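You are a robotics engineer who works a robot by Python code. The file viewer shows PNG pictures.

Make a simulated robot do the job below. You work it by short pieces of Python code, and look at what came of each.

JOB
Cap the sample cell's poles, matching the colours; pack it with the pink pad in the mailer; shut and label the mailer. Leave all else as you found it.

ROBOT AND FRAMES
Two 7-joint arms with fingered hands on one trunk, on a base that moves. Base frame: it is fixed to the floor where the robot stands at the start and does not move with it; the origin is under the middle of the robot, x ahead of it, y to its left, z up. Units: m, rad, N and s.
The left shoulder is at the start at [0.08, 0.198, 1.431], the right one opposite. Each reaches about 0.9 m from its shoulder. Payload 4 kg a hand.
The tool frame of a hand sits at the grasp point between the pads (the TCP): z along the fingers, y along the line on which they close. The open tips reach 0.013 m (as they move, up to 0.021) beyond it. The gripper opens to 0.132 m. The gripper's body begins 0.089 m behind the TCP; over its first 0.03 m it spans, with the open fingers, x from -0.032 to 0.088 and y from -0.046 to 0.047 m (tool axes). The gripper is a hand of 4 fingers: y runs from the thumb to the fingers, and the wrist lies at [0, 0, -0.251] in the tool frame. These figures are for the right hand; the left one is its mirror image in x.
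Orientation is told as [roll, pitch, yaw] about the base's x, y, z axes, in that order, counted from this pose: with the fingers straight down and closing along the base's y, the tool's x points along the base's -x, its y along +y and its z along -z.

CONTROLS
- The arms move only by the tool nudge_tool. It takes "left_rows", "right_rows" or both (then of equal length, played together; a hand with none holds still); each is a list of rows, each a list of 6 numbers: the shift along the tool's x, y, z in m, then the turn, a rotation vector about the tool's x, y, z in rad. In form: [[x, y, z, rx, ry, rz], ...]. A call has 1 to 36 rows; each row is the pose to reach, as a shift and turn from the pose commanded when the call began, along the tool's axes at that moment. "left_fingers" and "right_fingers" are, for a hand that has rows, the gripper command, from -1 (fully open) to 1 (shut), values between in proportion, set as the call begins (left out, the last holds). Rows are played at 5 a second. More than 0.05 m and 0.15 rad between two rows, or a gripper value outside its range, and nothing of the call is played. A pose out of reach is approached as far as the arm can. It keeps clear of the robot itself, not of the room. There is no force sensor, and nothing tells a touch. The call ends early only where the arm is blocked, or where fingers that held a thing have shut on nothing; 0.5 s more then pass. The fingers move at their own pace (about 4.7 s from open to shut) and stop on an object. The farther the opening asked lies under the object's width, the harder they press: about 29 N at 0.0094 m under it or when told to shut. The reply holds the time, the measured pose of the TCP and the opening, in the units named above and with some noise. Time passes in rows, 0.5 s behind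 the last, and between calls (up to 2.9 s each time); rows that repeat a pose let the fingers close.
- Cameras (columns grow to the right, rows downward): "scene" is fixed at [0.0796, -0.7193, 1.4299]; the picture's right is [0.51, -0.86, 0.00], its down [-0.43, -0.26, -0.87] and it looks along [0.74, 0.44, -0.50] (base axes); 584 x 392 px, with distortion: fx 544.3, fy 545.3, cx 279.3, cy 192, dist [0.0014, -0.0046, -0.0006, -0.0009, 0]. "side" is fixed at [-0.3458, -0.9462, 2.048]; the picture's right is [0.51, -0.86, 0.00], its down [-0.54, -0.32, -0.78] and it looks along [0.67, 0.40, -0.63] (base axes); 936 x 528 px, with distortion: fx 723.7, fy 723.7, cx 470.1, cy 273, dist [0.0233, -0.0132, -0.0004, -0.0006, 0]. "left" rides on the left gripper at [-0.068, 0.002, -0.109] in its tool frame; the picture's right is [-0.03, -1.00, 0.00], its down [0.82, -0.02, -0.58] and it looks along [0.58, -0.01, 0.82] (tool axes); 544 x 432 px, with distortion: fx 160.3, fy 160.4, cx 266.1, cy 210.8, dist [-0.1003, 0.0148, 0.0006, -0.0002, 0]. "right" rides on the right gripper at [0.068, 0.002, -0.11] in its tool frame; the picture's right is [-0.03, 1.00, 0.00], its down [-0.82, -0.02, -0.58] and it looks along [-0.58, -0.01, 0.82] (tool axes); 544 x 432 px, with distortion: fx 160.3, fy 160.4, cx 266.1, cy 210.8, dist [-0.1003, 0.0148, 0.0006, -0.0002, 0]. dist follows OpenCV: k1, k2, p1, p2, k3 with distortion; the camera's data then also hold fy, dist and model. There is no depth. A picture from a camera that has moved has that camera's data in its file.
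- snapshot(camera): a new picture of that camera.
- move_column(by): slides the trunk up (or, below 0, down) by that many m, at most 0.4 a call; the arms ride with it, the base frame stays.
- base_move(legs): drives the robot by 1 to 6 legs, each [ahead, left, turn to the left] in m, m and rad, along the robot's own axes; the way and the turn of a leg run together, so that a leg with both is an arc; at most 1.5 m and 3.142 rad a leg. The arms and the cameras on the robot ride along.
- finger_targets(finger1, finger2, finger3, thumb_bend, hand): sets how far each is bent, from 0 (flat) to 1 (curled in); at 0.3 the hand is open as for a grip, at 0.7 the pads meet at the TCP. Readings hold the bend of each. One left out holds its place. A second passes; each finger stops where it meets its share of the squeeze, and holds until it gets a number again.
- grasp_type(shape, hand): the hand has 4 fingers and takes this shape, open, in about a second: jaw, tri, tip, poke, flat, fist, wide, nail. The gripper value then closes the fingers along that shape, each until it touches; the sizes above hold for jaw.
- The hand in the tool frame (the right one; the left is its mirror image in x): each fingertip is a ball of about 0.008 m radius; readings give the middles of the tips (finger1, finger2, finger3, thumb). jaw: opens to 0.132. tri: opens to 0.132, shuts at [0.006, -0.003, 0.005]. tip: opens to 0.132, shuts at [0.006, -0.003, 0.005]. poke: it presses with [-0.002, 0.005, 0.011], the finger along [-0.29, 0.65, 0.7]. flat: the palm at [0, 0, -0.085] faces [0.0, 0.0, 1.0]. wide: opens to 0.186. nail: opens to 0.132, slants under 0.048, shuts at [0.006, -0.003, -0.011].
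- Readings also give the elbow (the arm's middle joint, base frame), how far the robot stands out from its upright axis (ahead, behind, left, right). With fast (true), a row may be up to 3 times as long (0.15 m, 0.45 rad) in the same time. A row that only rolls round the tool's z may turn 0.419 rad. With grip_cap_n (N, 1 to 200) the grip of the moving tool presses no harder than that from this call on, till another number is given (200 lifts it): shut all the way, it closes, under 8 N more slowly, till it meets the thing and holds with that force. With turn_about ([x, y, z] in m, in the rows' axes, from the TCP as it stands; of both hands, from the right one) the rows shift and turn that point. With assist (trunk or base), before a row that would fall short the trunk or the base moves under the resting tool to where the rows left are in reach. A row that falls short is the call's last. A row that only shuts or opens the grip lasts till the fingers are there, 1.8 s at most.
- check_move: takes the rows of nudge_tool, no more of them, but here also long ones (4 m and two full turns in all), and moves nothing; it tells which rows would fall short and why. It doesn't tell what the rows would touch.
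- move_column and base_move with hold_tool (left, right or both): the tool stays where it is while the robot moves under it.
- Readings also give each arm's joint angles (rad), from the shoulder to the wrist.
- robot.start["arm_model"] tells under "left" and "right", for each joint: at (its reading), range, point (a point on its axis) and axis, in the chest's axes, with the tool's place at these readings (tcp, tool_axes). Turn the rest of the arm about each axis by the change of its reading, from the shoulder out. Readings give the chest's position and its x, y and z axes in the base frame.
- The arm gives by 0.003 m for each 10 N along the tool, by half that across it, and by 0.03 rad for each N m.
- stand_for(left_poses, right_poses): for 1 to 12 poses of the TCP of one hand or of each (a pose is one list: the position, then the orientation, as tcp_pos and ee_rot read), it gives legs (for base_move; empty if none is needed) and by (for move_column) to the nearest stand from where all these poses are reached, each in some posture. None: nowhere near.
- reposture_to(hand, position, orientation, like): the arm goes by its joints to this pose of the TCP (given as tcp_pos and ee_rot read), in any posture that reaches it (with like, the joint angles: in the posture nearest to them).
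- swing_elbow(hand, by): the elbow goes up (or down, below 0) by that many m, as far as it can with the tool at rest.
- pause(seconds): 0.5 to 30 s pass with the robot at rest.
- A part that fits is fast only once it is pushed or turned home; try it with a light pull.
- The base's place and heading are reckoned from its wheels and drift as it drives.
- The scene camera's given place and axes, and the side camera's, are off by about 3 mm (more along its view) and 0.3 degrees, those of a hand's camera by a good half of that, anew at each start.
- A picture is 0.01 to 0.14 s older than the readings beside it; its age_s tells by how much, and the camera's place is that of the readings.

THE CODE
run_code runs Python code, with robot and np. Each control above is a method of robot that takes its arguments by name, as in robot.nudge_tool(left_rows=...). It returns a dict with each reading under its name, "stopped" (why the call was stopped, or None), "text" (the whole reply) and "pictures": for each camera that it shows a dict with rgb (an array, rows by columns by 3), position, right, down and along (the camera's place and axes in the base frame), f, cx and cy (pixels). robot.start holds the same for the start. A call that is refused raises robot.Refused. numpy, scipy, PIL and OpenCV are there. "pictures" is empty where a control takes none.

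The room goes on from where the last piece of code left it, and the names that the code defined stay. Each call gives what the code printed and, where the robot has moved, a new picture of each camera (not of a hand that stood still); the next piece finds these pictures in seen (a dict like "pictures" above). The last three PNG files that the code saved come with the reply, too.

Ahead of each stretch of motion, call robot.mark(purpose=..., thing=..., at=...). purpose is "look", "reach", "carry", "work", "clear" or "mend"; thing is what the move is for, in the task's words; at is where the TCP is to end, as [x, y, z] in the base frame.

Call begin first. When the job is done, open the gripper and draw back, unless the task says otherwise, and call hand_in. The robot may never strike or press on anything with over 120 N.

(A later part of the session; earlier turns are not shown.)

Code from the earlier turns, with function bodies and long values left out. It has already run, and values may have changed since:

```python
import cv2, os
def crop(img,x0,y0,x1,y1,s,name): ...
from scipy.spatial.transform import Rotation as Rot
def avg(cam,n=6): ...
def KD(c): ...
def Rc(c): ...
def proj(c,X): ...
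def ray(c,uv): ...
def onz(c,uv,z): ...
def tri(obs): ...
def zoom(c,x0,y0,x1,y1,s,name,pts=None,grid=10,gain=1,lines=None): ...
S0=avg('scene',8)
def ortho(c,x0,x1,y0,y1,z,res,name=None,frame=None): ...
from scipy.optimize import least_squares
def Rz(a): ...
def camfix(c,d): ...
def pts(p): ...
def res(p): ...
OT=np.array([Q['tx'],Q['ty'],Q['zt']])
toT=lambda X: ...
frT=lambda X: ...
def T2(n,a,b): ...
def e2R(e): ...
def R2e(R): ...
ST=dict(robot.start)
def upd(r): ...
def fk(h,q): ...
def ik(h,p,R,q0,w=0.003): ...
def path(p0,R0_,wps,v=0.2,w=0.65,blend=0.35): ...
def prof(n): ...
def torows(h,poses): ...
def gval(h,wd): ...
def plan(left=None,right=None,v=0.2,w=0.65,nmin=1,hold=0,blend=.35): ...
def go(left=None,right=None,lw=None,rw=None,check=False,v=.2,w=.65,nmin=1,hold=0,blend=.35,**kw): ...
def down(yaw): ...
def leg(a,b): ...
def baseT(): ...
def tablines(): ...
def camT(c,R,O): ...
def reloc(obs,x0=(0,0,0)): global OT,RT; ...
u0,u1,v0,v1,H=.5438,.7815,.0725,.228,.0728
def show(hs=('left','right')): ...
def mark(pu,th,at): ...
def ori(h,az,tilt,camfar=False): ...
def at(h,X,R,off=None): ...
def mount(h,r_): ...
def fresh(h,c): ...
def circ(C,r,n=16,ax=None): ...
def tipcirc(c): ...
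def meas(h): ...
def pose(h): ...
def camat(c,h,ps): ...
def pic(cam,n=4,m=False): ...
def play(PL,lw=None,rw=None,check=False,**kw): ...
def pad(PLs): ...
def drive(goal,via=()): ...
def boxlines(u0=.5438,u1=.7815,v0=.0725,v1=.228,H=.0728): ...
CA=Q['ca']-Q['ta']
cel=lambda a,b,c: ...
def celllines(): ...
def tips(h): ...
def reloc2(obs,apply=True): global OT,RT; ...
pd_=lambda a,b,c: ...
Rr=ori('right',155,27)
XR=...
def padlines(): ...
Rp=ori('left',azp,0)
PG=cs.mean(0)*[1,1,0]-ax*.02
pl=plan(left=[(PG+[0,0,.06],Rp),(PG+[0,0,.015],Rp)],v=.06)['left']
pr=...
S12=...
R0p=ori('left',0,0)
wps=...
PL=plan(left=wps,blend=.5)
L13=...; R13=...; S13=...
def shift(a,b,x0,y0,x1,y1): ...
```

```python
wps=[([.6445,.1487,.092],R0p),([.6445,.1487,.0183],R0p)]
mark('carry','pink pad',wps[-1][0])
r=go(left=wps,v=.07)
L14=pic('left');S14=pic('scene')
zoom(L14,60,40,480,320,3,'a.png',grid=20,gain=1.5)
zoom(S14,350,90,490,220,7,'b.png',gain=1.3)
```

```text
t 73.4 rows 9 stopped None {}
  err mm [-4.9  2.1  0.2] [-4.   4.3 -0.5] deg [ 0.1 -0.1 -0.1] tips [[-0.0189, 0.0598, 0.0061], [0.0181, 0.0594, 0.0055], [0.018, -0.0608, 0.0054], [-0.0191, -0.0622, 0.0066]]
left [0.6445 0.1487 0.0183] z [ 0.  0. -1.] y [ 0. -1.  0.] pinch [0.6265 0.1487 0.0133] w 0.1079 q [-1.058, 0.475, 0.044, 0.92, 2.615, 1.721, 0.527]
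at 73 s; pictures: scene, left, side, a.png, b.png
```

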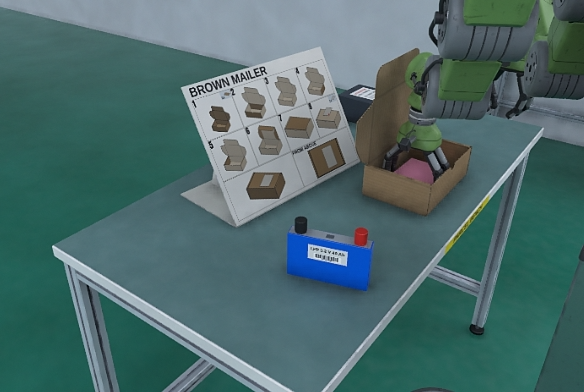

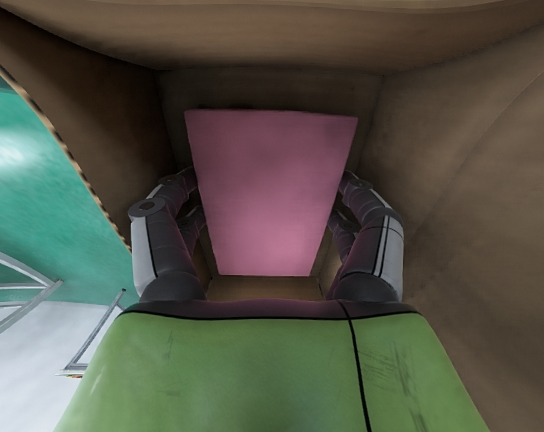

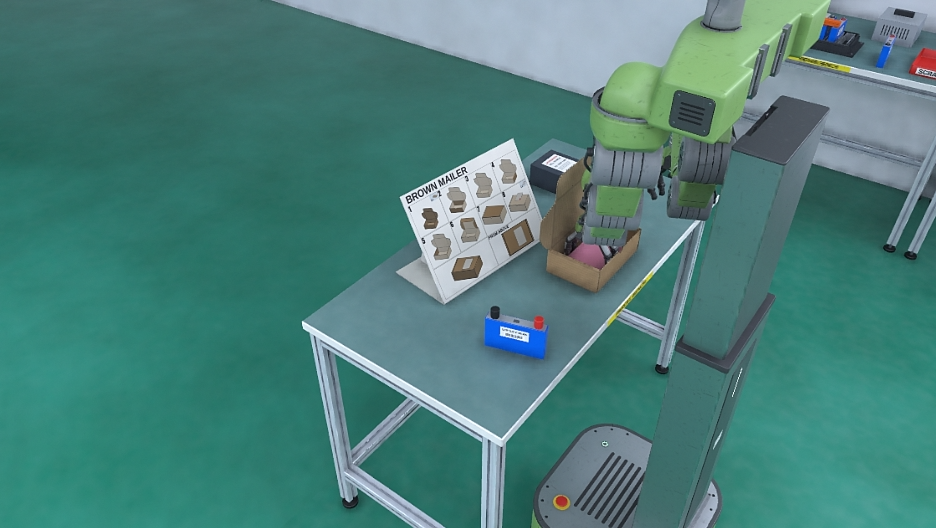

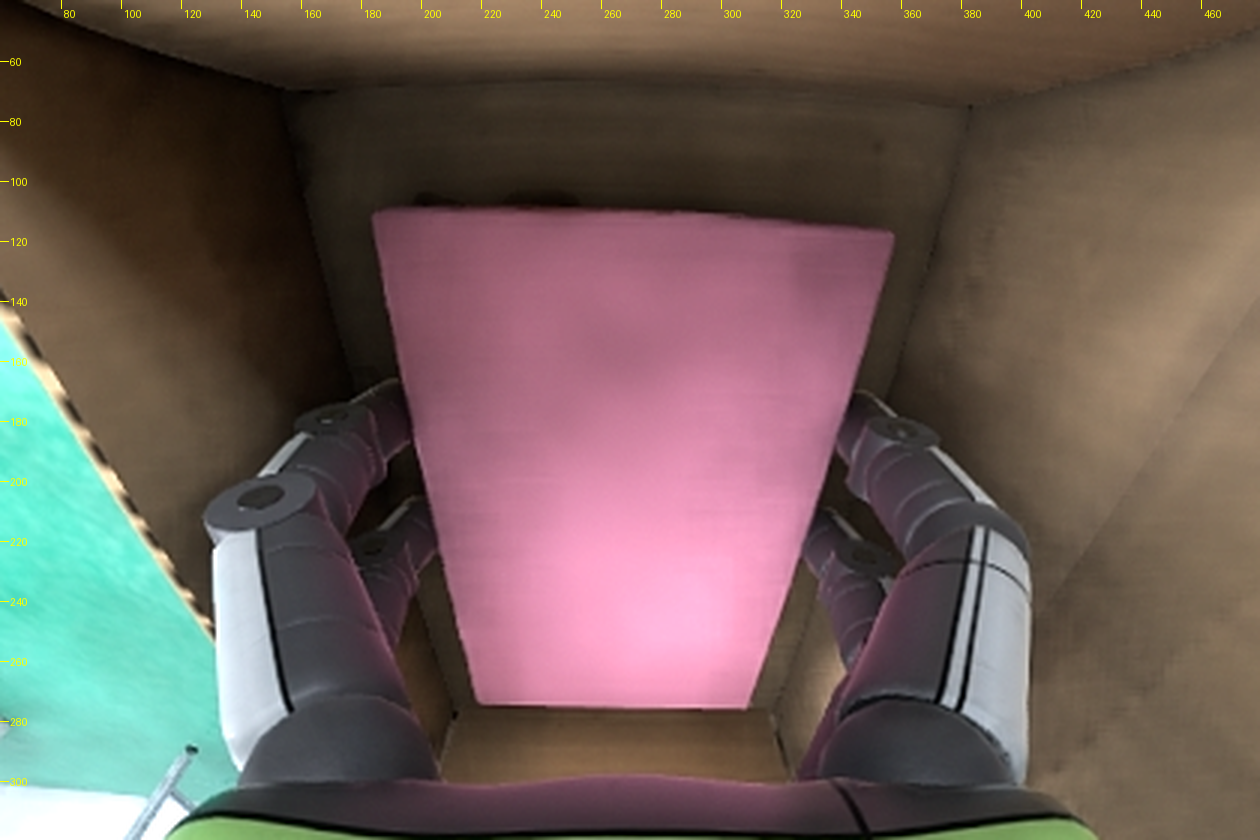

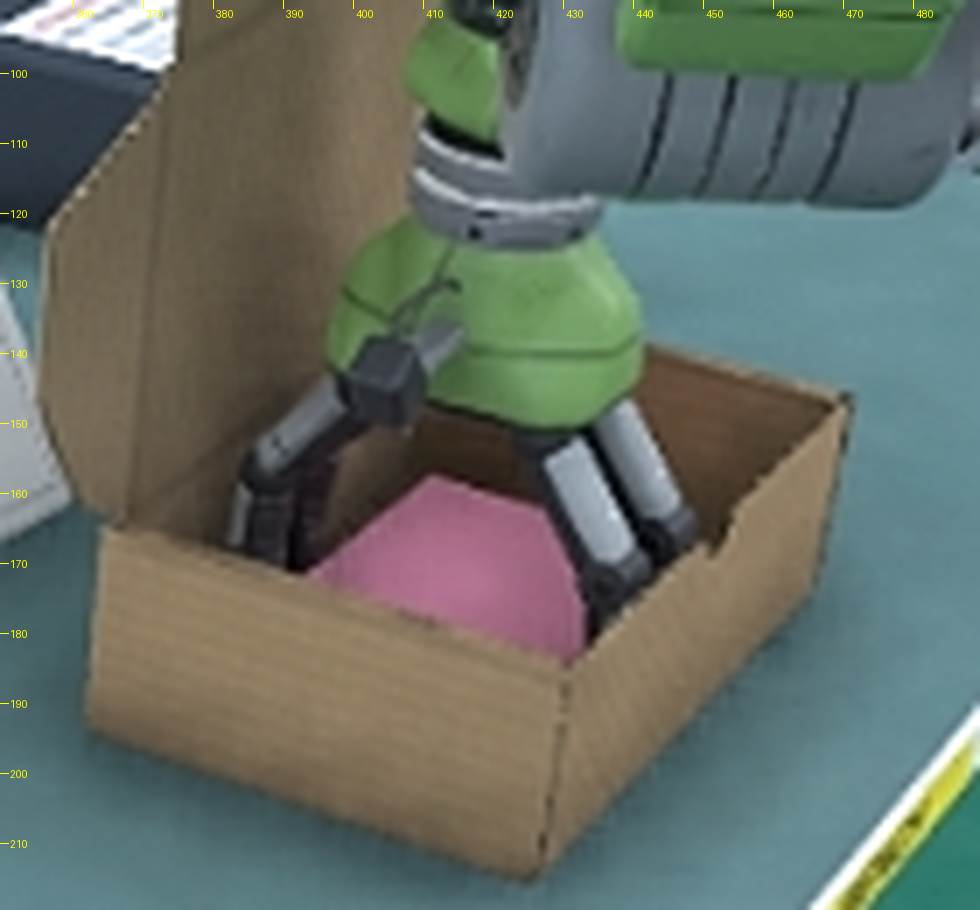

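```python
pl=plan(left=[([.6445,.1487,.115],R0p)],v=.1)['left']
mark('clear','pink pad',pl[-1][0])
r=play(pad({'left':(pl,3)}),lw=.1125)
L15=pic('left')
azc=90+np.degrees(CA);Rg=ori('left',azc,72,camfar=True);nC=Rz(CA)@[0,1,0]
CC=cel(.0735,.0125,.047)+[.001,-.001,0];print(CC,azc)
wps=[([.52,.135,.16],ori('left',40,0)),([.30,.17,.175],ori('left',120,0)),([.16,.16,.15],ori('left',180,-35)),(CC-Rg[:,2]*.07+[0,0,.01],Rg)]
PL=plan(left=wps,blend=.5,w=.72,v=.22);print(len(PL['left']))
def simarm(h,rows,b=None,q=None,cz=None,step=3):
    b=baseT() if b is None else b;q=np.array(ST[h+'_joint angles']) if q is None else q
    O=np.array([b[0],b[1],(ST['chest position'][2] if cz is None else cz)-OT[2]]);Rb=Rz(b[2])
    for i,(p,R) in enumerate(rows):
        q,e=ik(h,Rb.T@(np.array(p)-O),Rb.T@R,q);P=fk(h,q)[2]@Rb.T+O
        if i%step==0 or i==len(rows)-1: print(i,np.round(p,3),'err %.3f'%e,q.round(2),'elb',P[3].round(2),'wr',P[5].round(2))
    return q
simarm('left',PL['left'])
try: play(PL,check=True)
except Exception as e: print(e)
```

```text
t 76.0 rows 10 stopped None {}
  err mm [-5.3  5.1  0. ] [-3.9  4.7 -1.5] deg [ 0.2 -0.2  0. ] tips [[-0.0179, 0.0621, 0.0054], [0.0179, 0.0617, 0.0059], [0.0185, -0.0631, 0.0053], [-0.0182, -0.0636, 0.0069]]
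left [0.6445 0.1487 0.115 ] z [ 0.  0. -1.] y [ 0. -1.  0.] pinch [0.6265 0.1487 0.11  ] w 0.1127 q [-1.056, 0.342, 0.269, 1.134, 2.389, 2.161, 0.3]
[0.2432 0.1284 0.047 ] 17.881778679460908
30
0 [0.636 0.148 0.118] err 0.000 [-1.05  0.33  0.28  1.15  2.37  2.2   0.33] elb [ 0.37 -0.    0.35] wr [0.64 0.15 0.37]
3 [0.566 0.14  0.143] err 0.000 [-0.98  0.06  0.44  1.41  2.18  2.47  0.47] elb [ 0.32 -0.02  0.33] wr [0.57 0.14 0.39]
6 [0.494 0.14  0.161] err 0.000 [-0.88 -0.16  0.56  1.6   2.02  2.67  0.62] elb [ 0.27 -0.05  0.32] wr [0.49 0.14 0.41]
9 [0.426 0.15  0.166] err 0.000 [-0.72 -0.3   0.59  1.74  1.93  2.77  0.8 ] elb [ 0.24 -0.07  0.31] wr [0.43 0.15 0.42]
12 [0.36 0.16 0.17] err 0.000 [-0.51 -0.4   0.61  1.84  1.88  2.84  0.96] elb [ 0.22 -0.09  0.31] wr [0.36 0.16 0.42]
15 [0.299 0.165 0.17 ] err 0.000 [-0.23 -0.49  0.67  1.84  1.97  2.84  1.12] elb [ 0.21 -0.1   0.32] wr [0.28 0.18 0.42]
18 [0.244 0.166 0.165] err 0.000 [ 0.11 -0.55  0.78  1.74  2.13  2.84  1.23] elb [ 0.22 -0.11  0.32] wr [0.18 0.19 0.41]
21 [0.195 0.162 0.156] err 0.000 [ 0.46 -0.6   0.94  1.48  2.3   2.84  1.3 ] elb [ 0.22 -0.1   0.34] wr [0.08 0.18 0.38]
24 [0.169 0.148 0.134] err 0.000 [ 0.76 -0.56  0.93  1.25  2.5   2.84  1.32] elb [ 0.21 -0.09  0.34] wr [-0.    0.14  0.32]
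27 [0.176 0.119 0.094] err 0.000 [ 1.03 -0.47  0.85  0.89  2.68  2.84  1.16] elb [ 0.2  -0.08  0.33] wr [-0.04  0.06  0.2 ]
29 [0.18  0.108 0.079] err 0.000 [ 1.12 -0.39  0.81  0.68  2.7   2.84  1.06] elb [ 0.18 -0.08  0.33] wr [-0.05  0.03  0.16]
30 left hand would fall short: row 25, 26, 27, 28, 29, 30 (row 25: the arm would meet the robot's body; short by 0.009 m and 4.416 rad; another posture of the arm reaches the last pose; with assist the robot looks for a place from which the rows are in reach)
at 76 s; pictures: scene, left, side
```

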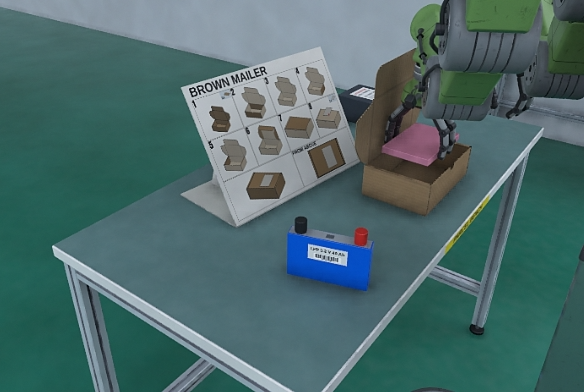

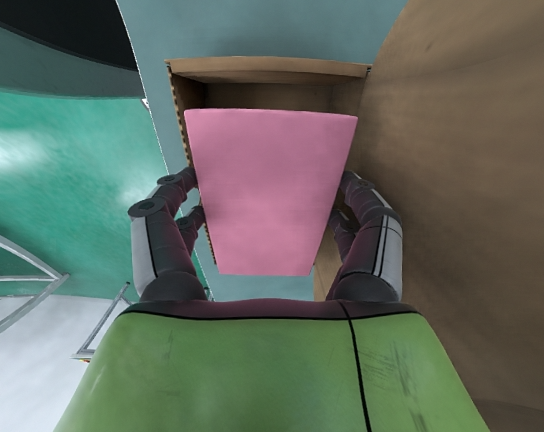

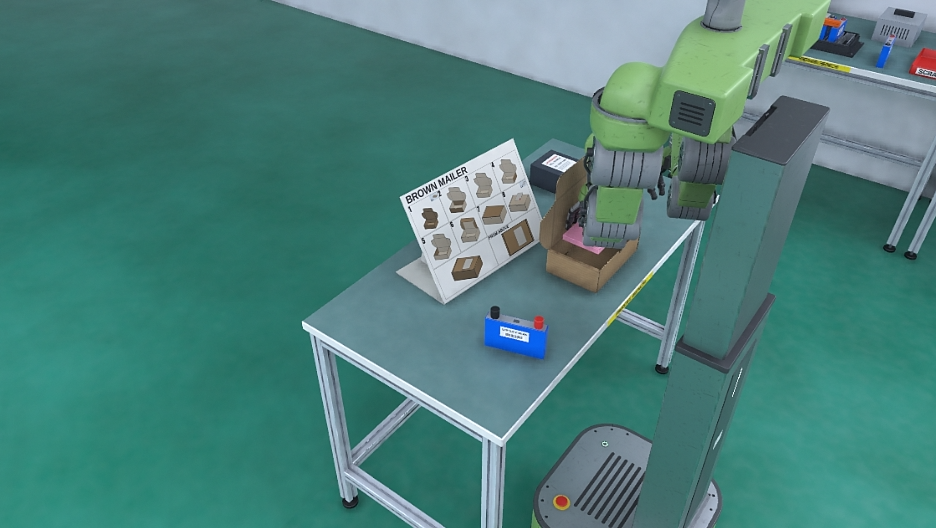

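```python
mark('mend','pink pad',[.6445,.1487,.018])
r=go(left=[([.6445,.1487,.018],R0p)],v=.09)
r=go(left=[pose('left')],lw=.1165)
L14=pic('left')
zoom(L14,110,140,430,300,4,'a.png',grid=20,gain=1.8)
```

```text
t 78.2 rows 8 stopped None {}
  err mm [-5.   2.2  0.8] [-3.2  2.7 -1. ] deg [ 0.3 -0.2 -0. ] tips [[-0.0179, 0.0621, 0.0054], [0.0179, 0.0617, 0.0059], [0.0185, -0.0631, 0.0053], [-0.0182, -0.0636, 0.0069]]
left [0.6445 0.1487 0.018 ] z [ 0.  0. -1.] y [ 0. -1.  0.] pinch [0.6265 0.1487 0.013 ] w 0.1127 q [-1.059, 0.475, 0.049, 0.913, 2.616, 1.717, 0.531]
t 78.9 rows 1 stopped None {}
  err mm [-4.9  2.2  0.8] [-3.2  2.8 -0.9] deg [ 0.3 -0.2  0. ] tips [[-0.0177, 0.0634, 0.0067], [0.0182, 0.064, 0.0063], [0.0177, -0.0641, 0.006], [-0.0188, -0.0649, 0.007]]
left [0.6445 0.1487 0.018 ] z [ 0.  0. -1.] y [ 0. -1.  0.] pinch [0.6265 0.1487 0.013 ] w 0.1164 q [-1.059, 0.475, 0.049, 0.913, 2.616, 1.717, 0.531]
at 79 s; pictures: scene, left, side, a.png
```

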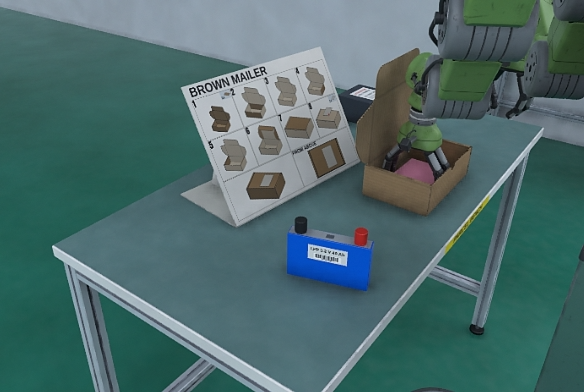

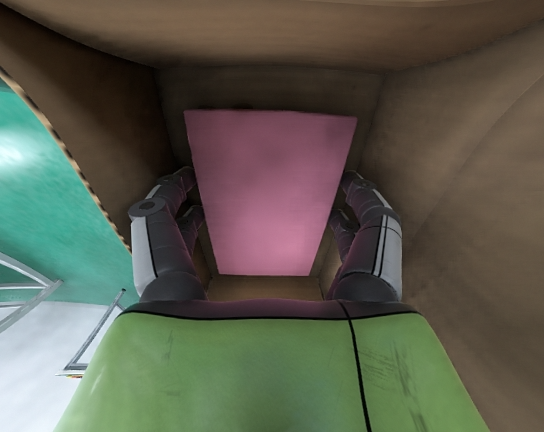

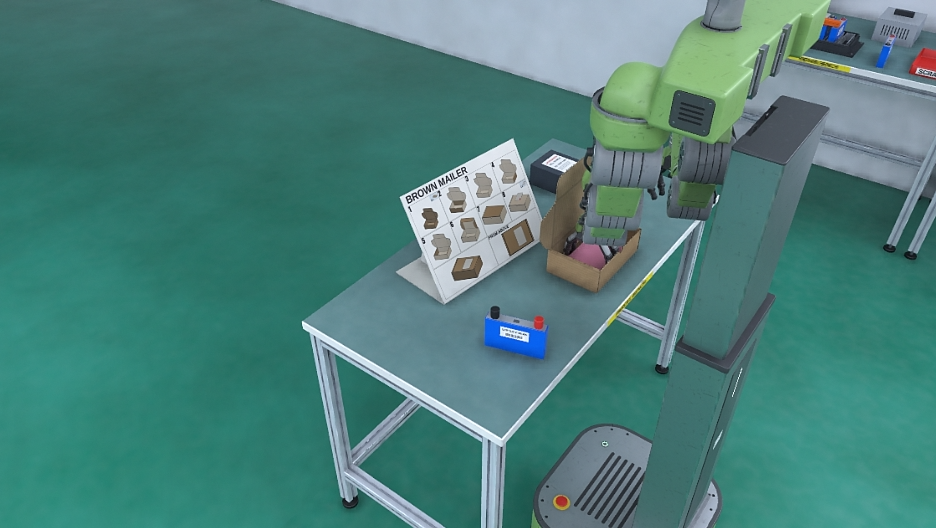

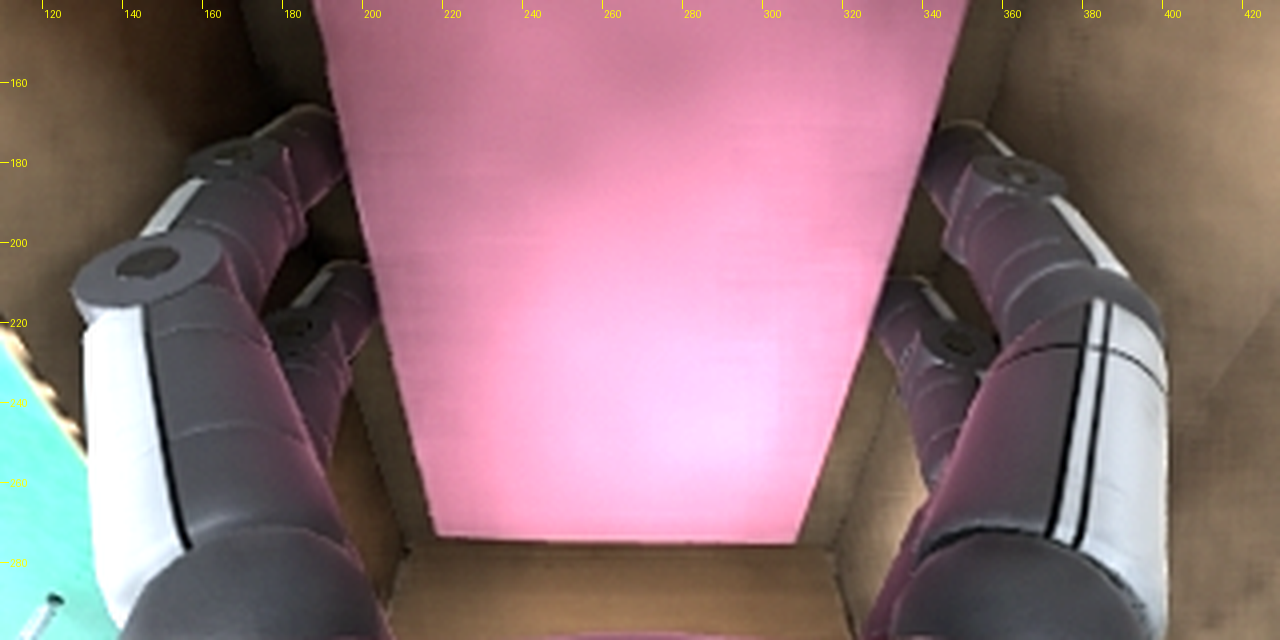

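```python
mark('clear','pink pad',[.6445,.1487,.105])
r=go(left=[([.6445,.1487,.105],R0p)],v=.08)
L15=pic('left')
def torows(h,poses):
    p0,R0_=pose(h);out=[];prev=np.zeros(3)
    for p,R in poses:
        rv=Rot.from_matrix(R0_.T@R).as_rotvec();n=np.linalg.norm(rv)
        if n>1:
            alt=rv*(1-2*np.pi/n)
            if np.linalg.norm(alt-prev)<np.linalg.norm(rv-prev): rv=alt
        prev=rv;out.append(list(map(float,np.r_[R0_.T@(np.array(p)-p0),rv])))
    return out
PL=plan(left=wps,blend=.5,w=.72,v=.22)
try: play(PL,check=True)
except Exception as e: print(e)
```

```text
t 81.0 rows 8 stopped None {}
  err mm [-4.   3.4  3.4] [-2.9  3.4  1.3] deg [ 0.1 -0.3 -0. ] tips [[-0.0178, 0.0653, 0.006], [0.0182, 0.064, 0.0063], [0.0177, -0.0641, 0.006], [-0.0191, -0.066, 0.0059]]
left [0.6445 0.1487 0.105 ] z [ 0.  0. -1.] y [ 0. -1.  0.] pinch [0.6265 0.1487 0.1   ] w 0.1168 q [-1.059, 0.351, 0.257, 1.115, 2.412, 2.122, 0.325]
30 every row is in reach
at 81 s; pictures: scene, left, side
```

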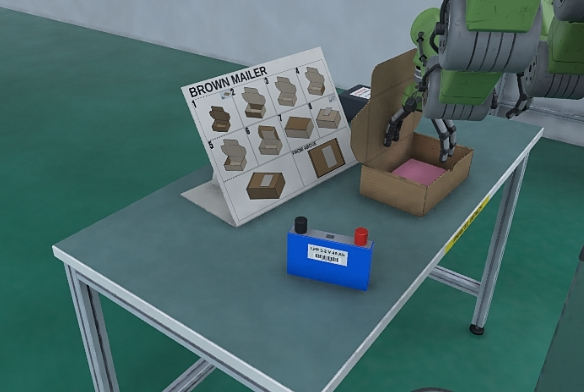

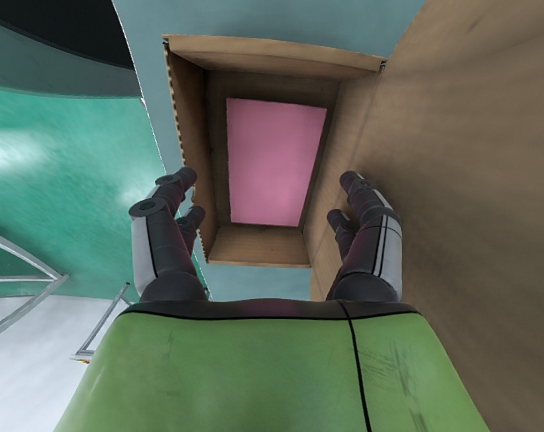

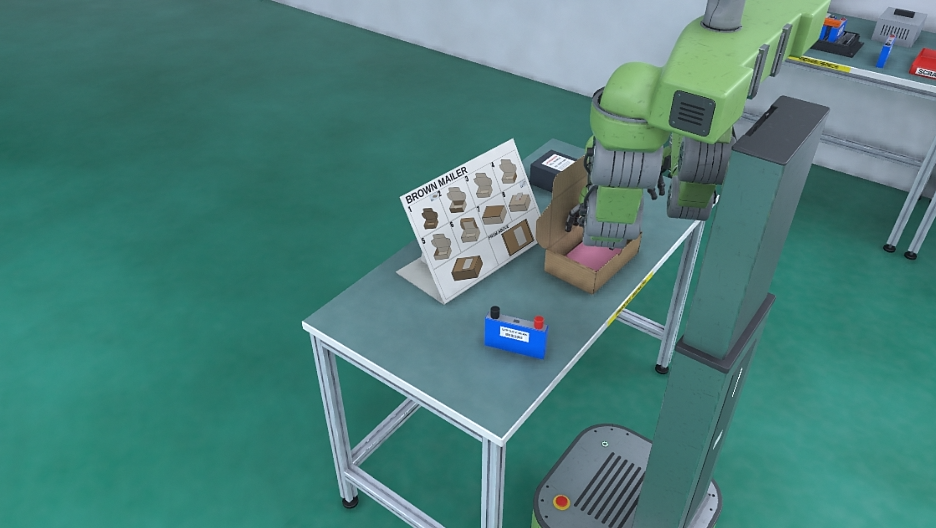

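```python
L15=pic('left');S15=pic('scene');R15=pic('right');D15=pic('side')
zoom(L15,140,20,420,290,4,'a.png',lines=boxlines(),grid=20,gain=1.3)
zoom(S15,335,40,490,225,6,'b.png',gain=1.3,lines=boxlines())
zoom(R15,60,160,310,335,5,'c.png',gain=1.2,lines=boxlines())
```

```text
at 81 s; pictures: a.png, b.png, c.png
```

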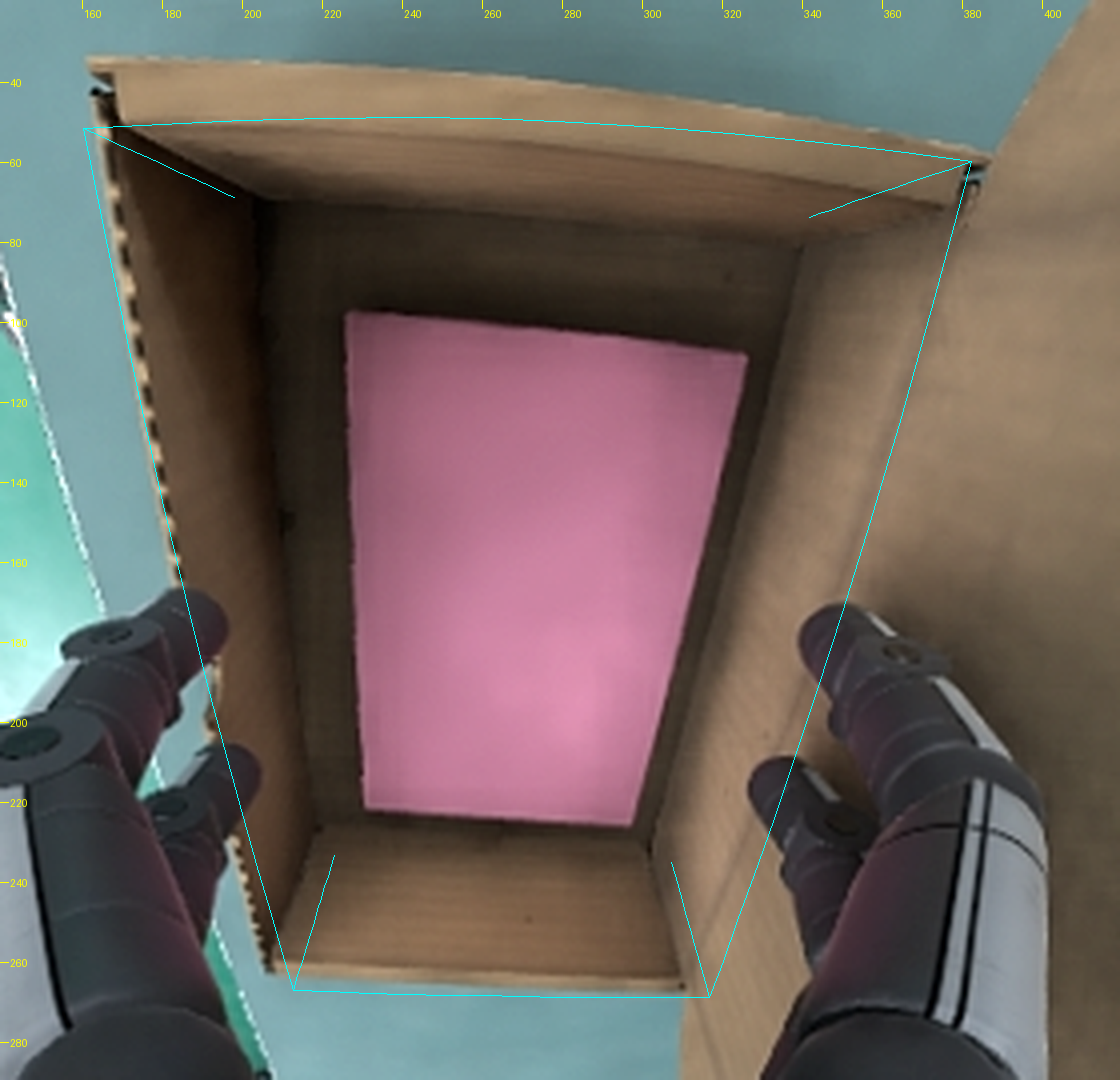

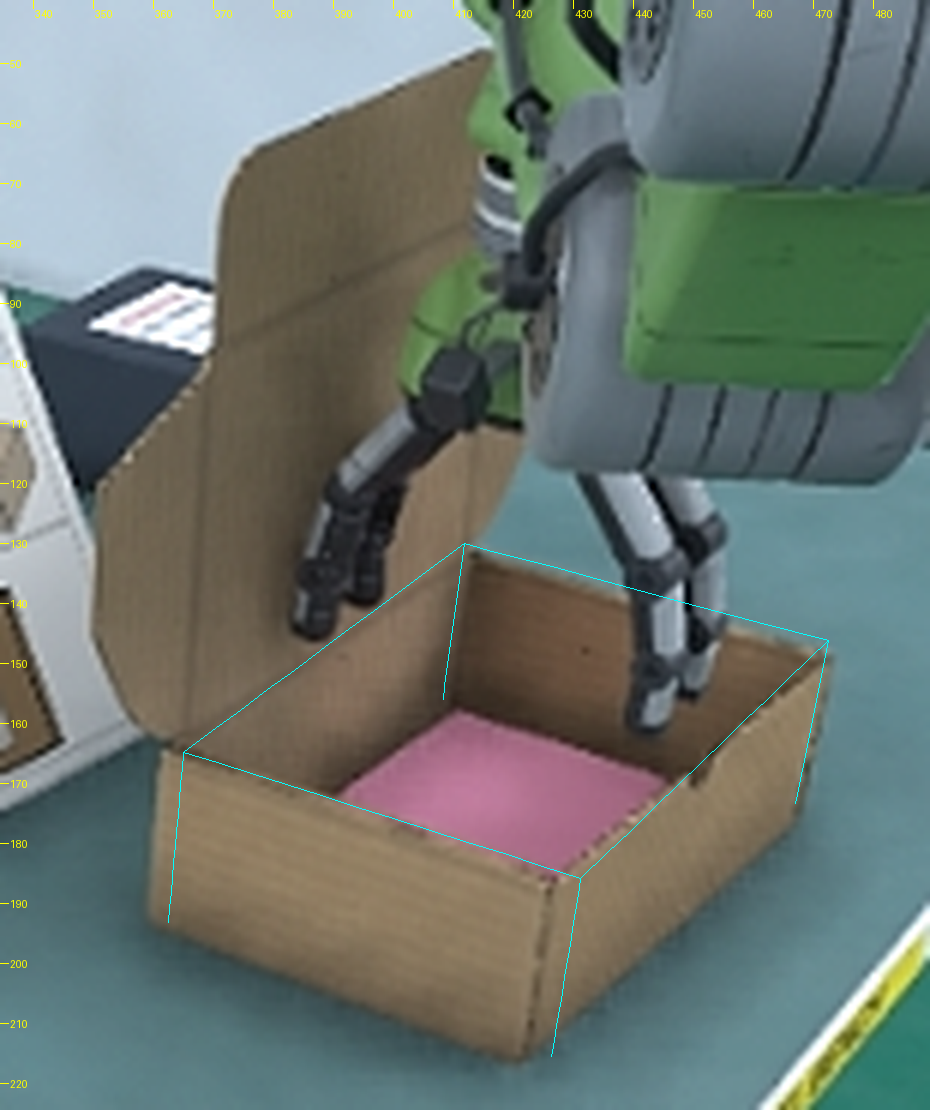

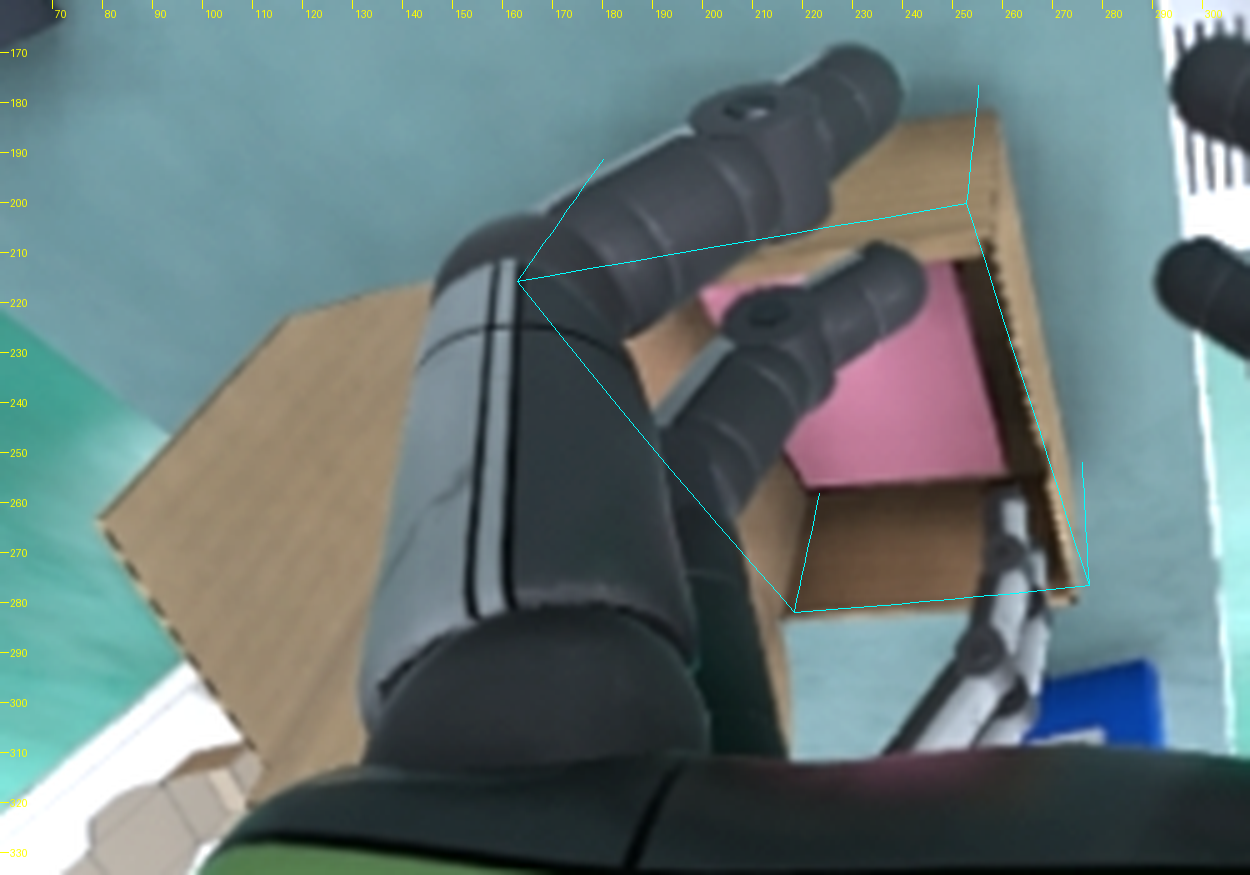

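```python
hL,hW=.1188,.0778
def fitbox(obs,x0=(.66,.15,0)):
    f=lambda p:np.concatenate([proj(c,np.array([p[0],p[1],0])+Rz(p[2])@np.array(X))[0]-uv for c,X,uv in obs])
    s=least_squares(f,x0);print('box',s.x[:2],np.degrees(s.x[2]).round(2),s.fun.round(1).reshape(-1,2).tolist());return s.x
BS=fitbox([(S15,(-hL,-hW,0),(421,217)),(S15,(-hL,hW,0),(359,192.3)),(S15,(hL,-hW,0),(467.3,176.2)),(S15,(-hL,-hW,H),(425.5,186.3)),(S15,(hL,-hW,H),(473.2,148.7)),(S15,(-hL,hW,H),(361.2,163.7))])
BL=fitbox([(L15,(-hL,-hW,H),(160.5,33.6)),(L15,(-hL,hW,H),(387.5,58.5)),(L15,(hL,-hW,H),(205.5,262.8)),(L15,(hL,hW,H),(311.3,267.2))])
for uv in [(225.6,97),(326.3,108),(297.3,226.2),(230.5,221.3)]: X=onz(L15,uv,.018);print(X,(X-[BL[0],BL[1],0])@Rz(BL[2]))
PL=plan(left=wps,blend=.5,w=.7,v=.22)
if play(PL,check=True):
    mark('reach','sample cell',wps[-1][0])
    r=play(PL,lw=.132)
    if r['stopped'] is None:
        r=upd(robot.grasp_type(shape='wide',hand='left'));print(r['left_fingertips'],r['left_gripper_width'],r['left_bend'])
    L16=pic('left');S16=pic('scene')
    zoom(L16,100,120,440,330,4,'a.png',lines=celllines(),grid=20,gain=1.3)
```

```text
box [0.6561 0.1516] -3.32 [[-0.3, -0.5], [0.0, 0.2], [0.3, -0.4], [-0.2, 0.4], [-0.1, -0.2], [0.3, 0.4]]
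box [0.657  0.1472] -2.95 [[0.5, 0.0], [-0.4, -0.5], [-0.0, -0.0], [-0.2, 0.9]]
[0.5718 0.1042 0.018 ] [-0.0829 -0.0474  0.018 ]
[0.5787 0.2111 0.018 ] [-0.0815  0.0598  0.018 ]
[0.7449 0.2012 0.018 ] [0.085  0.0585 0.018 ]
[0.7376 0.0941 0.018 ] [ 0.0832 -0.0489  0.018 ]
31 every row is in reach
t 88.7 rows 31 stopped None {}
  err mm [-3.   0.3 -0.3] [-3.3  0.8 -1.8] deg [ 0.  -0.2  0. ] tips [[-0.018, 0.0741, 0.0058], [0.0174, 0.0744, 0.0045], [0.0179, -0.074, 0.0046], [-0.0192, -0.0742, 0.0056]]
left [0.1799 0.108  0.0786] z [ 0.905  0.292 -0.309] y [-0.307  0.952  0.   ] pinch [0.1897 0.1111 0.0942] w 0.1315 q [1.119, -0.356, 0.731, 0.724, 2.674, 2.876, 1.033]
[[-0.0176, 0.1018, -0.0118], [0.0176, 0.1013, -0.0124], [0.0182, -0.102, -0.0126], [-0.0195, -0.1007, -0.0144]] 0.1858 [0.02, 0.02, 0.02, 0.0]
at 90 s; pictures: scene, left, side, a.png
```

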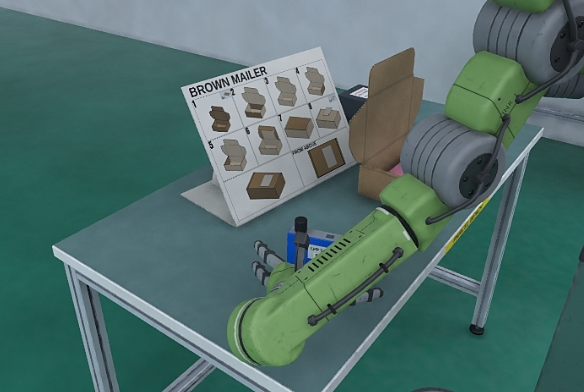

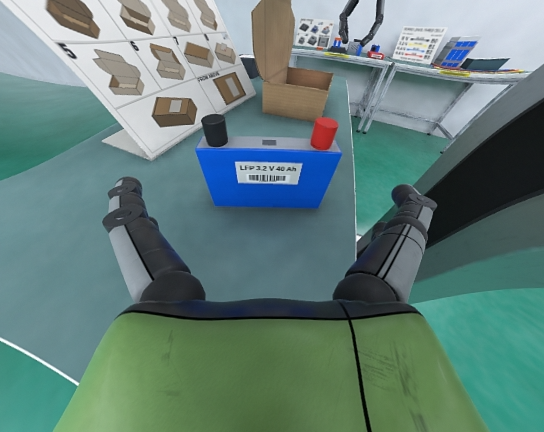

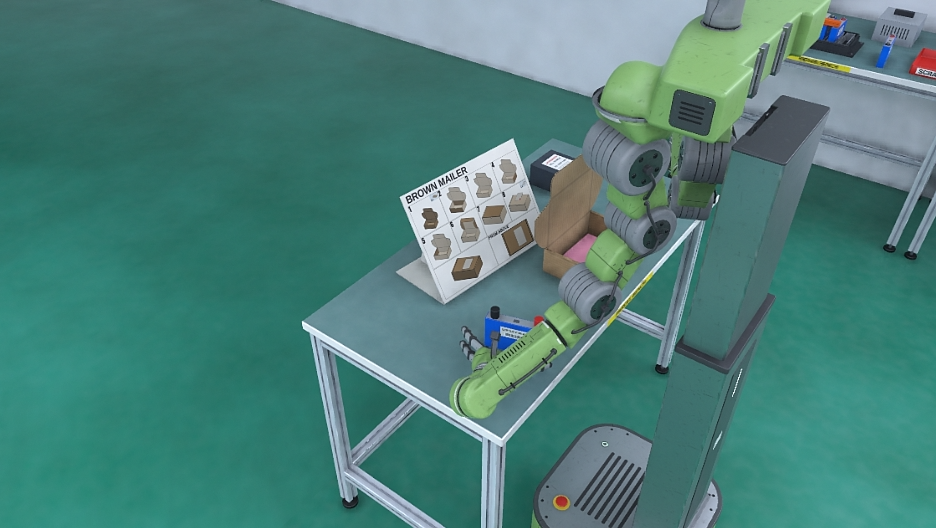

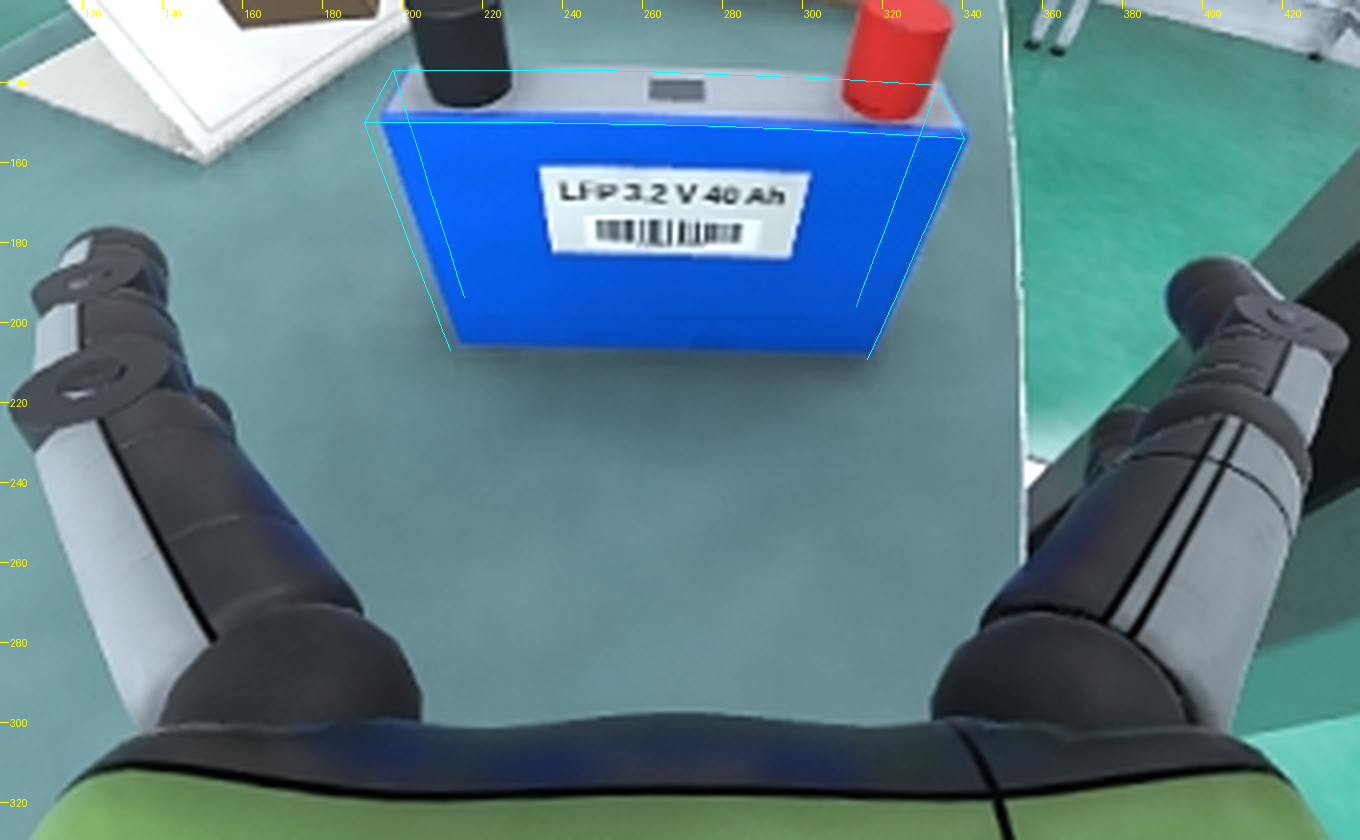

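```python
ob=[((-.0735,-.0125,.09),(194.5,147.5)),((.0735,-.0125,.09),(341.6,151.8)),((-.0735,-.0125,0),(214.3,205.3)),((.0735,-.0125,0),(317.3,208))]
CP=fitbox([(L16,X,uv) for X,uv in ob],(.243,.128,CA))
CC=np.array([CP[0],CP[1],.046]);azc=90+np.degrees((CP[2]+CA)/2);Rg=ori('left',azc,73,camfar=True);print(CC,azc)
wps=[(CC-Rg[:,2]*.03,Rg),(CC,Rg)]
if go(left=wps,v=.07,check=True):
    mark('reach','sample cell',CC)
    r=go(left=wps,v=.07,lw=.166)
    L17=pic('left');S17=pic('scene')
    zoom(L17,100,90,440,330,4,'a.png',grid=20,gain=1.5)
    p,R=pose('left');print((tips('left')-CC*[1,1,0])@Rz(CA))
```

```text
box [0.2465 0.1284] -72.37 [[-0.4, 0.3], [0.2, 0.4], [0.1, -0.6], [0.3, -0.6]]
[0.2465 0.1284 0.046 ] 17.756654640388817
8 left hand would fall short: row 5, 6, 7, 8 (row 5: joint 5 at its end (1 is at the shoulder); short by 0.008 m and 0.0 rad; another posture of the arm reaches the last pose; with assist the robot looks for a place from which the rows are in reach)
at 90 s; pictures: scene, side
```

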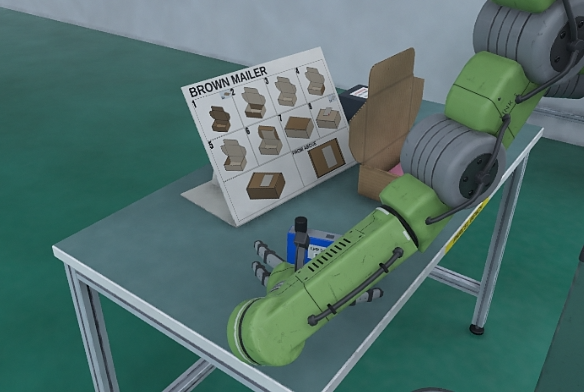

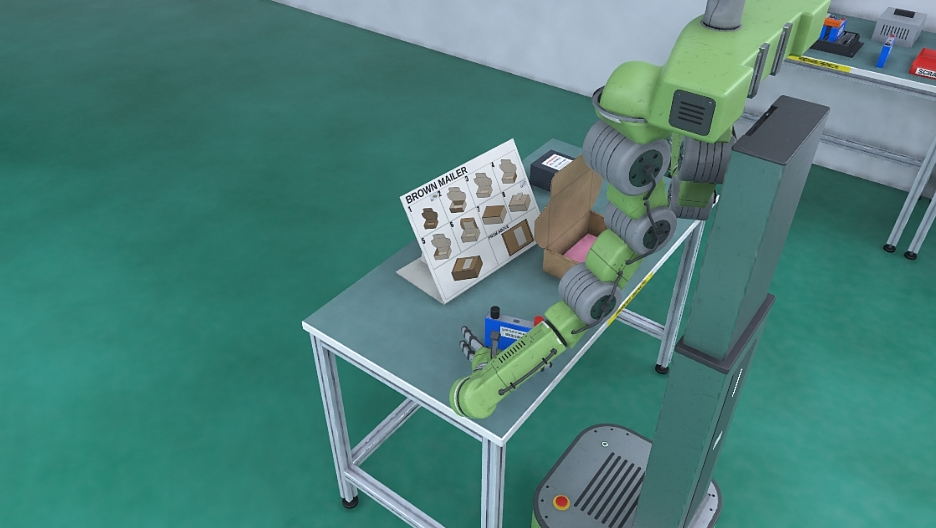

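```python
def nulls(h,p,R,b=None,q=None,cz=None,q3s=(-.4,0,.4,.8,1.2,1.6)):
    b=baseT() if b is None else b;q=np.array(ST[h+'_joint angles']) if q is None else np.array(q)
    O=np.array([b[0],b[1],(ST['chest position'][2] if cz is None else cz)-OT[2]]);Rb=Rz(b[2]);pp,RR=Rb.T@(np.array(p)-O),Rb.T@R
    for q3 in q3s:
        def f(x):
            a,bb,_=fk(h,x);return np.r_[a-pp,.3*Rot.from_matrix(bb@RR.T).as_rotvec(),x[2]-q3]
        s=least_squares(f,q);print('  ',s.x.round(2),'%.3f'%np.linalg.norm(s.fun),'elb',(fk(h,s.x)[2][3]@Rb.T+O).round(3))
print('now');nulls('left',*pose('left'))
for tl in (73,69):
    print(tl);nulls('left',CC,ori('left',azc,tl,camfar=True))
for tl,z in ((71,.046),(70,.05),(68,.05)):
    R_=ori('left',azc,tl,camfar=True);c_=CC*[1,1,0]+[0,0,z];print(tl,z);go(left=[(c_-R_[:,2]*.03,R_),(c_,R_)],v=.07,check=True)
```

```text
now
   [ 1.09  0.14 -0.4   1.48  2.49  3.14  0.9 ] 0.016 elb [ 0.202 -0.086  0.288]
   [ 1.09 -0.07  0.    1.28  2.49  3.14  0.9 ] 0.016 elb [ 0.202 -0.086  0.289]
   [ 1.11 -0.24  0.4   1.02  2.46  3.14  0.85] 0.007 elb [ 0.194 -0.083  0.303]
   [ 1.12 -0.38  0.8   0.67  2.72  2.82  1.08] 0.000 elb [ 0.179 -0.076  0.331]
   [ 1.12 -0.4   1.2   0.07  2.97  2.45  1.22] 0.000 elb [ 0.141 -0.058  0.38 ]
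   [ 1.12 -0.36  1.6  -0.56  3.15  2.1   1.31] 0.027 elb [ 0.114 -0.045  0.448]
73
   [ 0.93  0.06 -0.4   1.45  2.    3.75  0.34] 0.000 elb [ 0.223 -0.1    0.288]
   [ 0.93 -0.14 -0.    1.25  3.13  2.53  1.47] 0.000 elb [ 0.223 -0.099  0.288]
   [ 0.93 -0.31  0.4   0.97  3.16  2.46  1.47] 0.000 elb [ 0.215 -0.094  0.302]
   [ 0.93 -0.44  0.8   0.57  3.22  2.34  1.46] 0.000 elb [ 0.197 -0.08   0.33 ]
   [ 0.93 -0.37  1.2  -0.17  3.34  2.07  1.4 ] 0.000 elb [ 0.144 -0.041  0.383]
   [ 0.92 -0.47  1.6  -0.56  3.44  1.87  1.43] 0.035 elb [ 0.141 -0.038  0.437]
69
   [ 0.91  0.02 -0.4   1.54  1.93  3.8   0.34] 0.000 elb [ 0.233 -0.108  0.289]
   [ 0.91 -0.18 -0.    1.35  3.14  2.48  1.55] 0.000 elb [ 0.233 -0.108  0.289]
   [ 0.91 -0.36  0.4   1.07  3.16  2.42  1.55] 0.000 elb [ 0.226 -0.103  0.302]
   [ 0.91 -0.5   0.8   0.71  3.22  2.31  1.54] 0.000 elb [ 0.211 -0.091  0.329]
   [ 0.91 -0.54  1.2   0.16  3.31  2.11  1.5 ] 0.000 elb [ 0.178 -0.065  0.371]
   [ 0.9  -0.46  1.6  -0.56  3.45  1.82  1.47] 0.023 elb [ 0.141 -0.035  0.438]
71 0.046
8 left hand would fall short: row 5, 6, 7, 8 (row 5: joint 5 at its end (1 is at the shoulder); short by 0.008 m and 0.0 rad; another posture of the arm reaches the last pose; with assist the robot looks for a place from which the rows are in reach)
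70 0.05
8 left hand would fall short: row 5, 6, 7, 8 (row 5: joint 5 at its end (1 is at the shoulder); short by 0.008 m and 0.0 rad; another posture of the arm reaches the last pose; with assist the robot looks for a place from which the rows are in reach)
68 0.05
8 left hand would fall short: row 5, 6, 7, 8 (row 5: joint 5 at its end (1 is at the shoulder); short by 0.009 m and 0.0 rad; another posture of the arm reaches the last pose; with assist the robot looks for a place from which the rows are in reach)
at 90 s; pictures: scene, side
```

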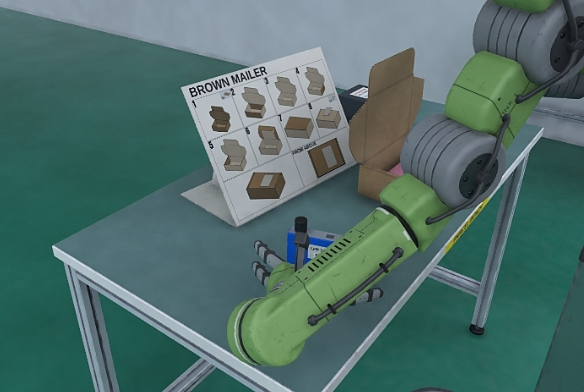

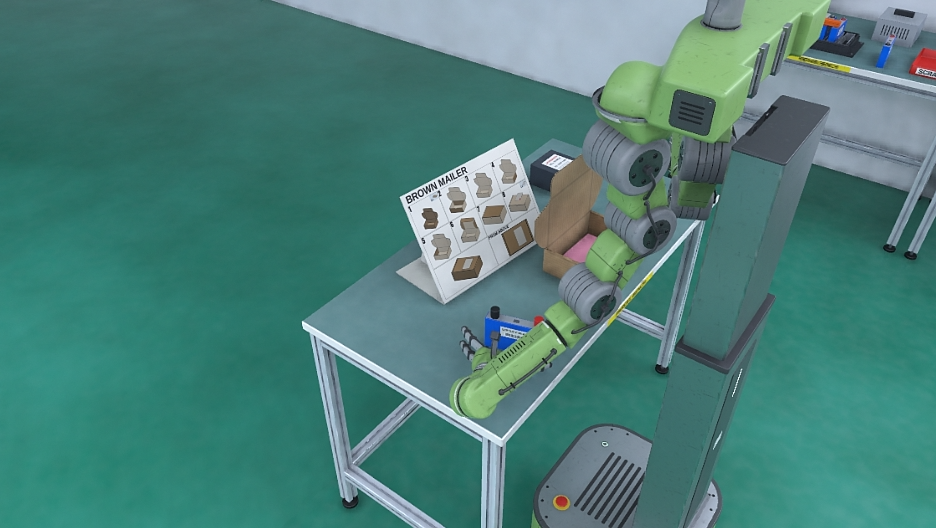

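```python
b=baseT();print(b,ST['chest position'])
for du,dv in ((.04,.013),(.055,.018),(.065,.021),(.065,.01)):
    print(du,dv);nulls('left',CC,Rg,b=b+[du,dv,0],q3s=(.2,.4,.6,.8,1.0))
```

```text
[ 0.4119 -0.1711  1.5691] [0.9432, -0.7295, 1.4259]
0.04 0.013
   [ 1.05 -0.15  0.2   1.03  2.87  2.72  1.21] 0.000 elb [ 0.237 -0.07   0.294]
   [ 1.05 -0.23  0.4   0.88  2.91  2.66  1.24] 0.000 elb [ 0.232 -0.067  0.303]
   [ 1.05 -0.3   0.6   0.69  2.96  2.58  1.26] 0.000 elb [ 0.223 -0.062  0.316]
   [ 1.05 -0.34  0.8   0.46  3.03  2.47  1.28] 0.000 elb [ 0.209 -0.054  0.333]
   [ 1.05 -0.33  1.    0.13  3.1   2.32  1.3 ] 0.000 elb [ 0.186 -0.041  0.358]
0.055 0.018
   [ 1.1  -0.12  0.2   1.    2.76  2.81  1.11] 0.000 elb [ 0.242 -0.061  0.295]
   [ 1.1  -0.19  0.4   0.84  2.82  2.73  1.15] 0.000 elb [ 0.236 -0.058  0.304]
   [ 1.1  -0.26  0.6   0.64  2.89  2.63  1.19] 0.000 elb [ 0.226 -0.053  0.318]
   [ 1.1  -0.29  0.8   0.4   2.96  2.5   1.22] 0.000 elb [ 0.211 -0.045  0.336]
   [ 1.1  -0.26  1.    0.03  3.07  2.32  1.25] 0.000 elb [ 0.183 -0.031  0.364]
0.065 0.021
   [ 1.12 -0.09  0.2   0.97  2.69  2.86  1.03] 0.000 elb [ 0.244 -0.055  0.296]
   [ 1.12 -0.17  0.4   0.81  2.76  2.77  1.09] 0.000 elb [ 0.238 -0.052  0.305]
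   [ 1.12 -0.23  0.6   0.61  2.84  2.65  1.14] 0.000 elb [ 0.228 -0.047  0.319]
   [ 1.12 -0.26  0.8   0.35  2.93  2.51  1.19] 0.000 elb [ 0.212 -0.039  0.338]
   [ 1.12 -0.19  1.   -0.08  3.06  2.29  1.23] 0.000 elb [ 0.176 -0.022  0.371]
0.065 0.01
   [ 1.09 -0.08  0.2   0.95  2.8   2.77  1.14] 0.000 elb [ 0.24  -0.062  0.296]
   [ 1.09 -0.15  0.4   0.79  2.85  2.7   1.17] 0.000 elb [ 0.233 -0.059  0.306]
   [ 1.09 -0.21  0.6   0.58  2.92  2.6   1.21] 0.000 elb [ 0.223 -0.054  0.32 ]
   [ 1.09 -0.23  0.8   0.32  2.99  2.46  1.24] 0.000 elb [ 0.207 -0.045  0.34 ]
   [ 1.09 -0.11  1.   -0.22  3.14  2.19  1.27] 0.000 elb [ 0.16  -0.02   0.381]
at 90 s; pictures: none, as the robot has not moved
```

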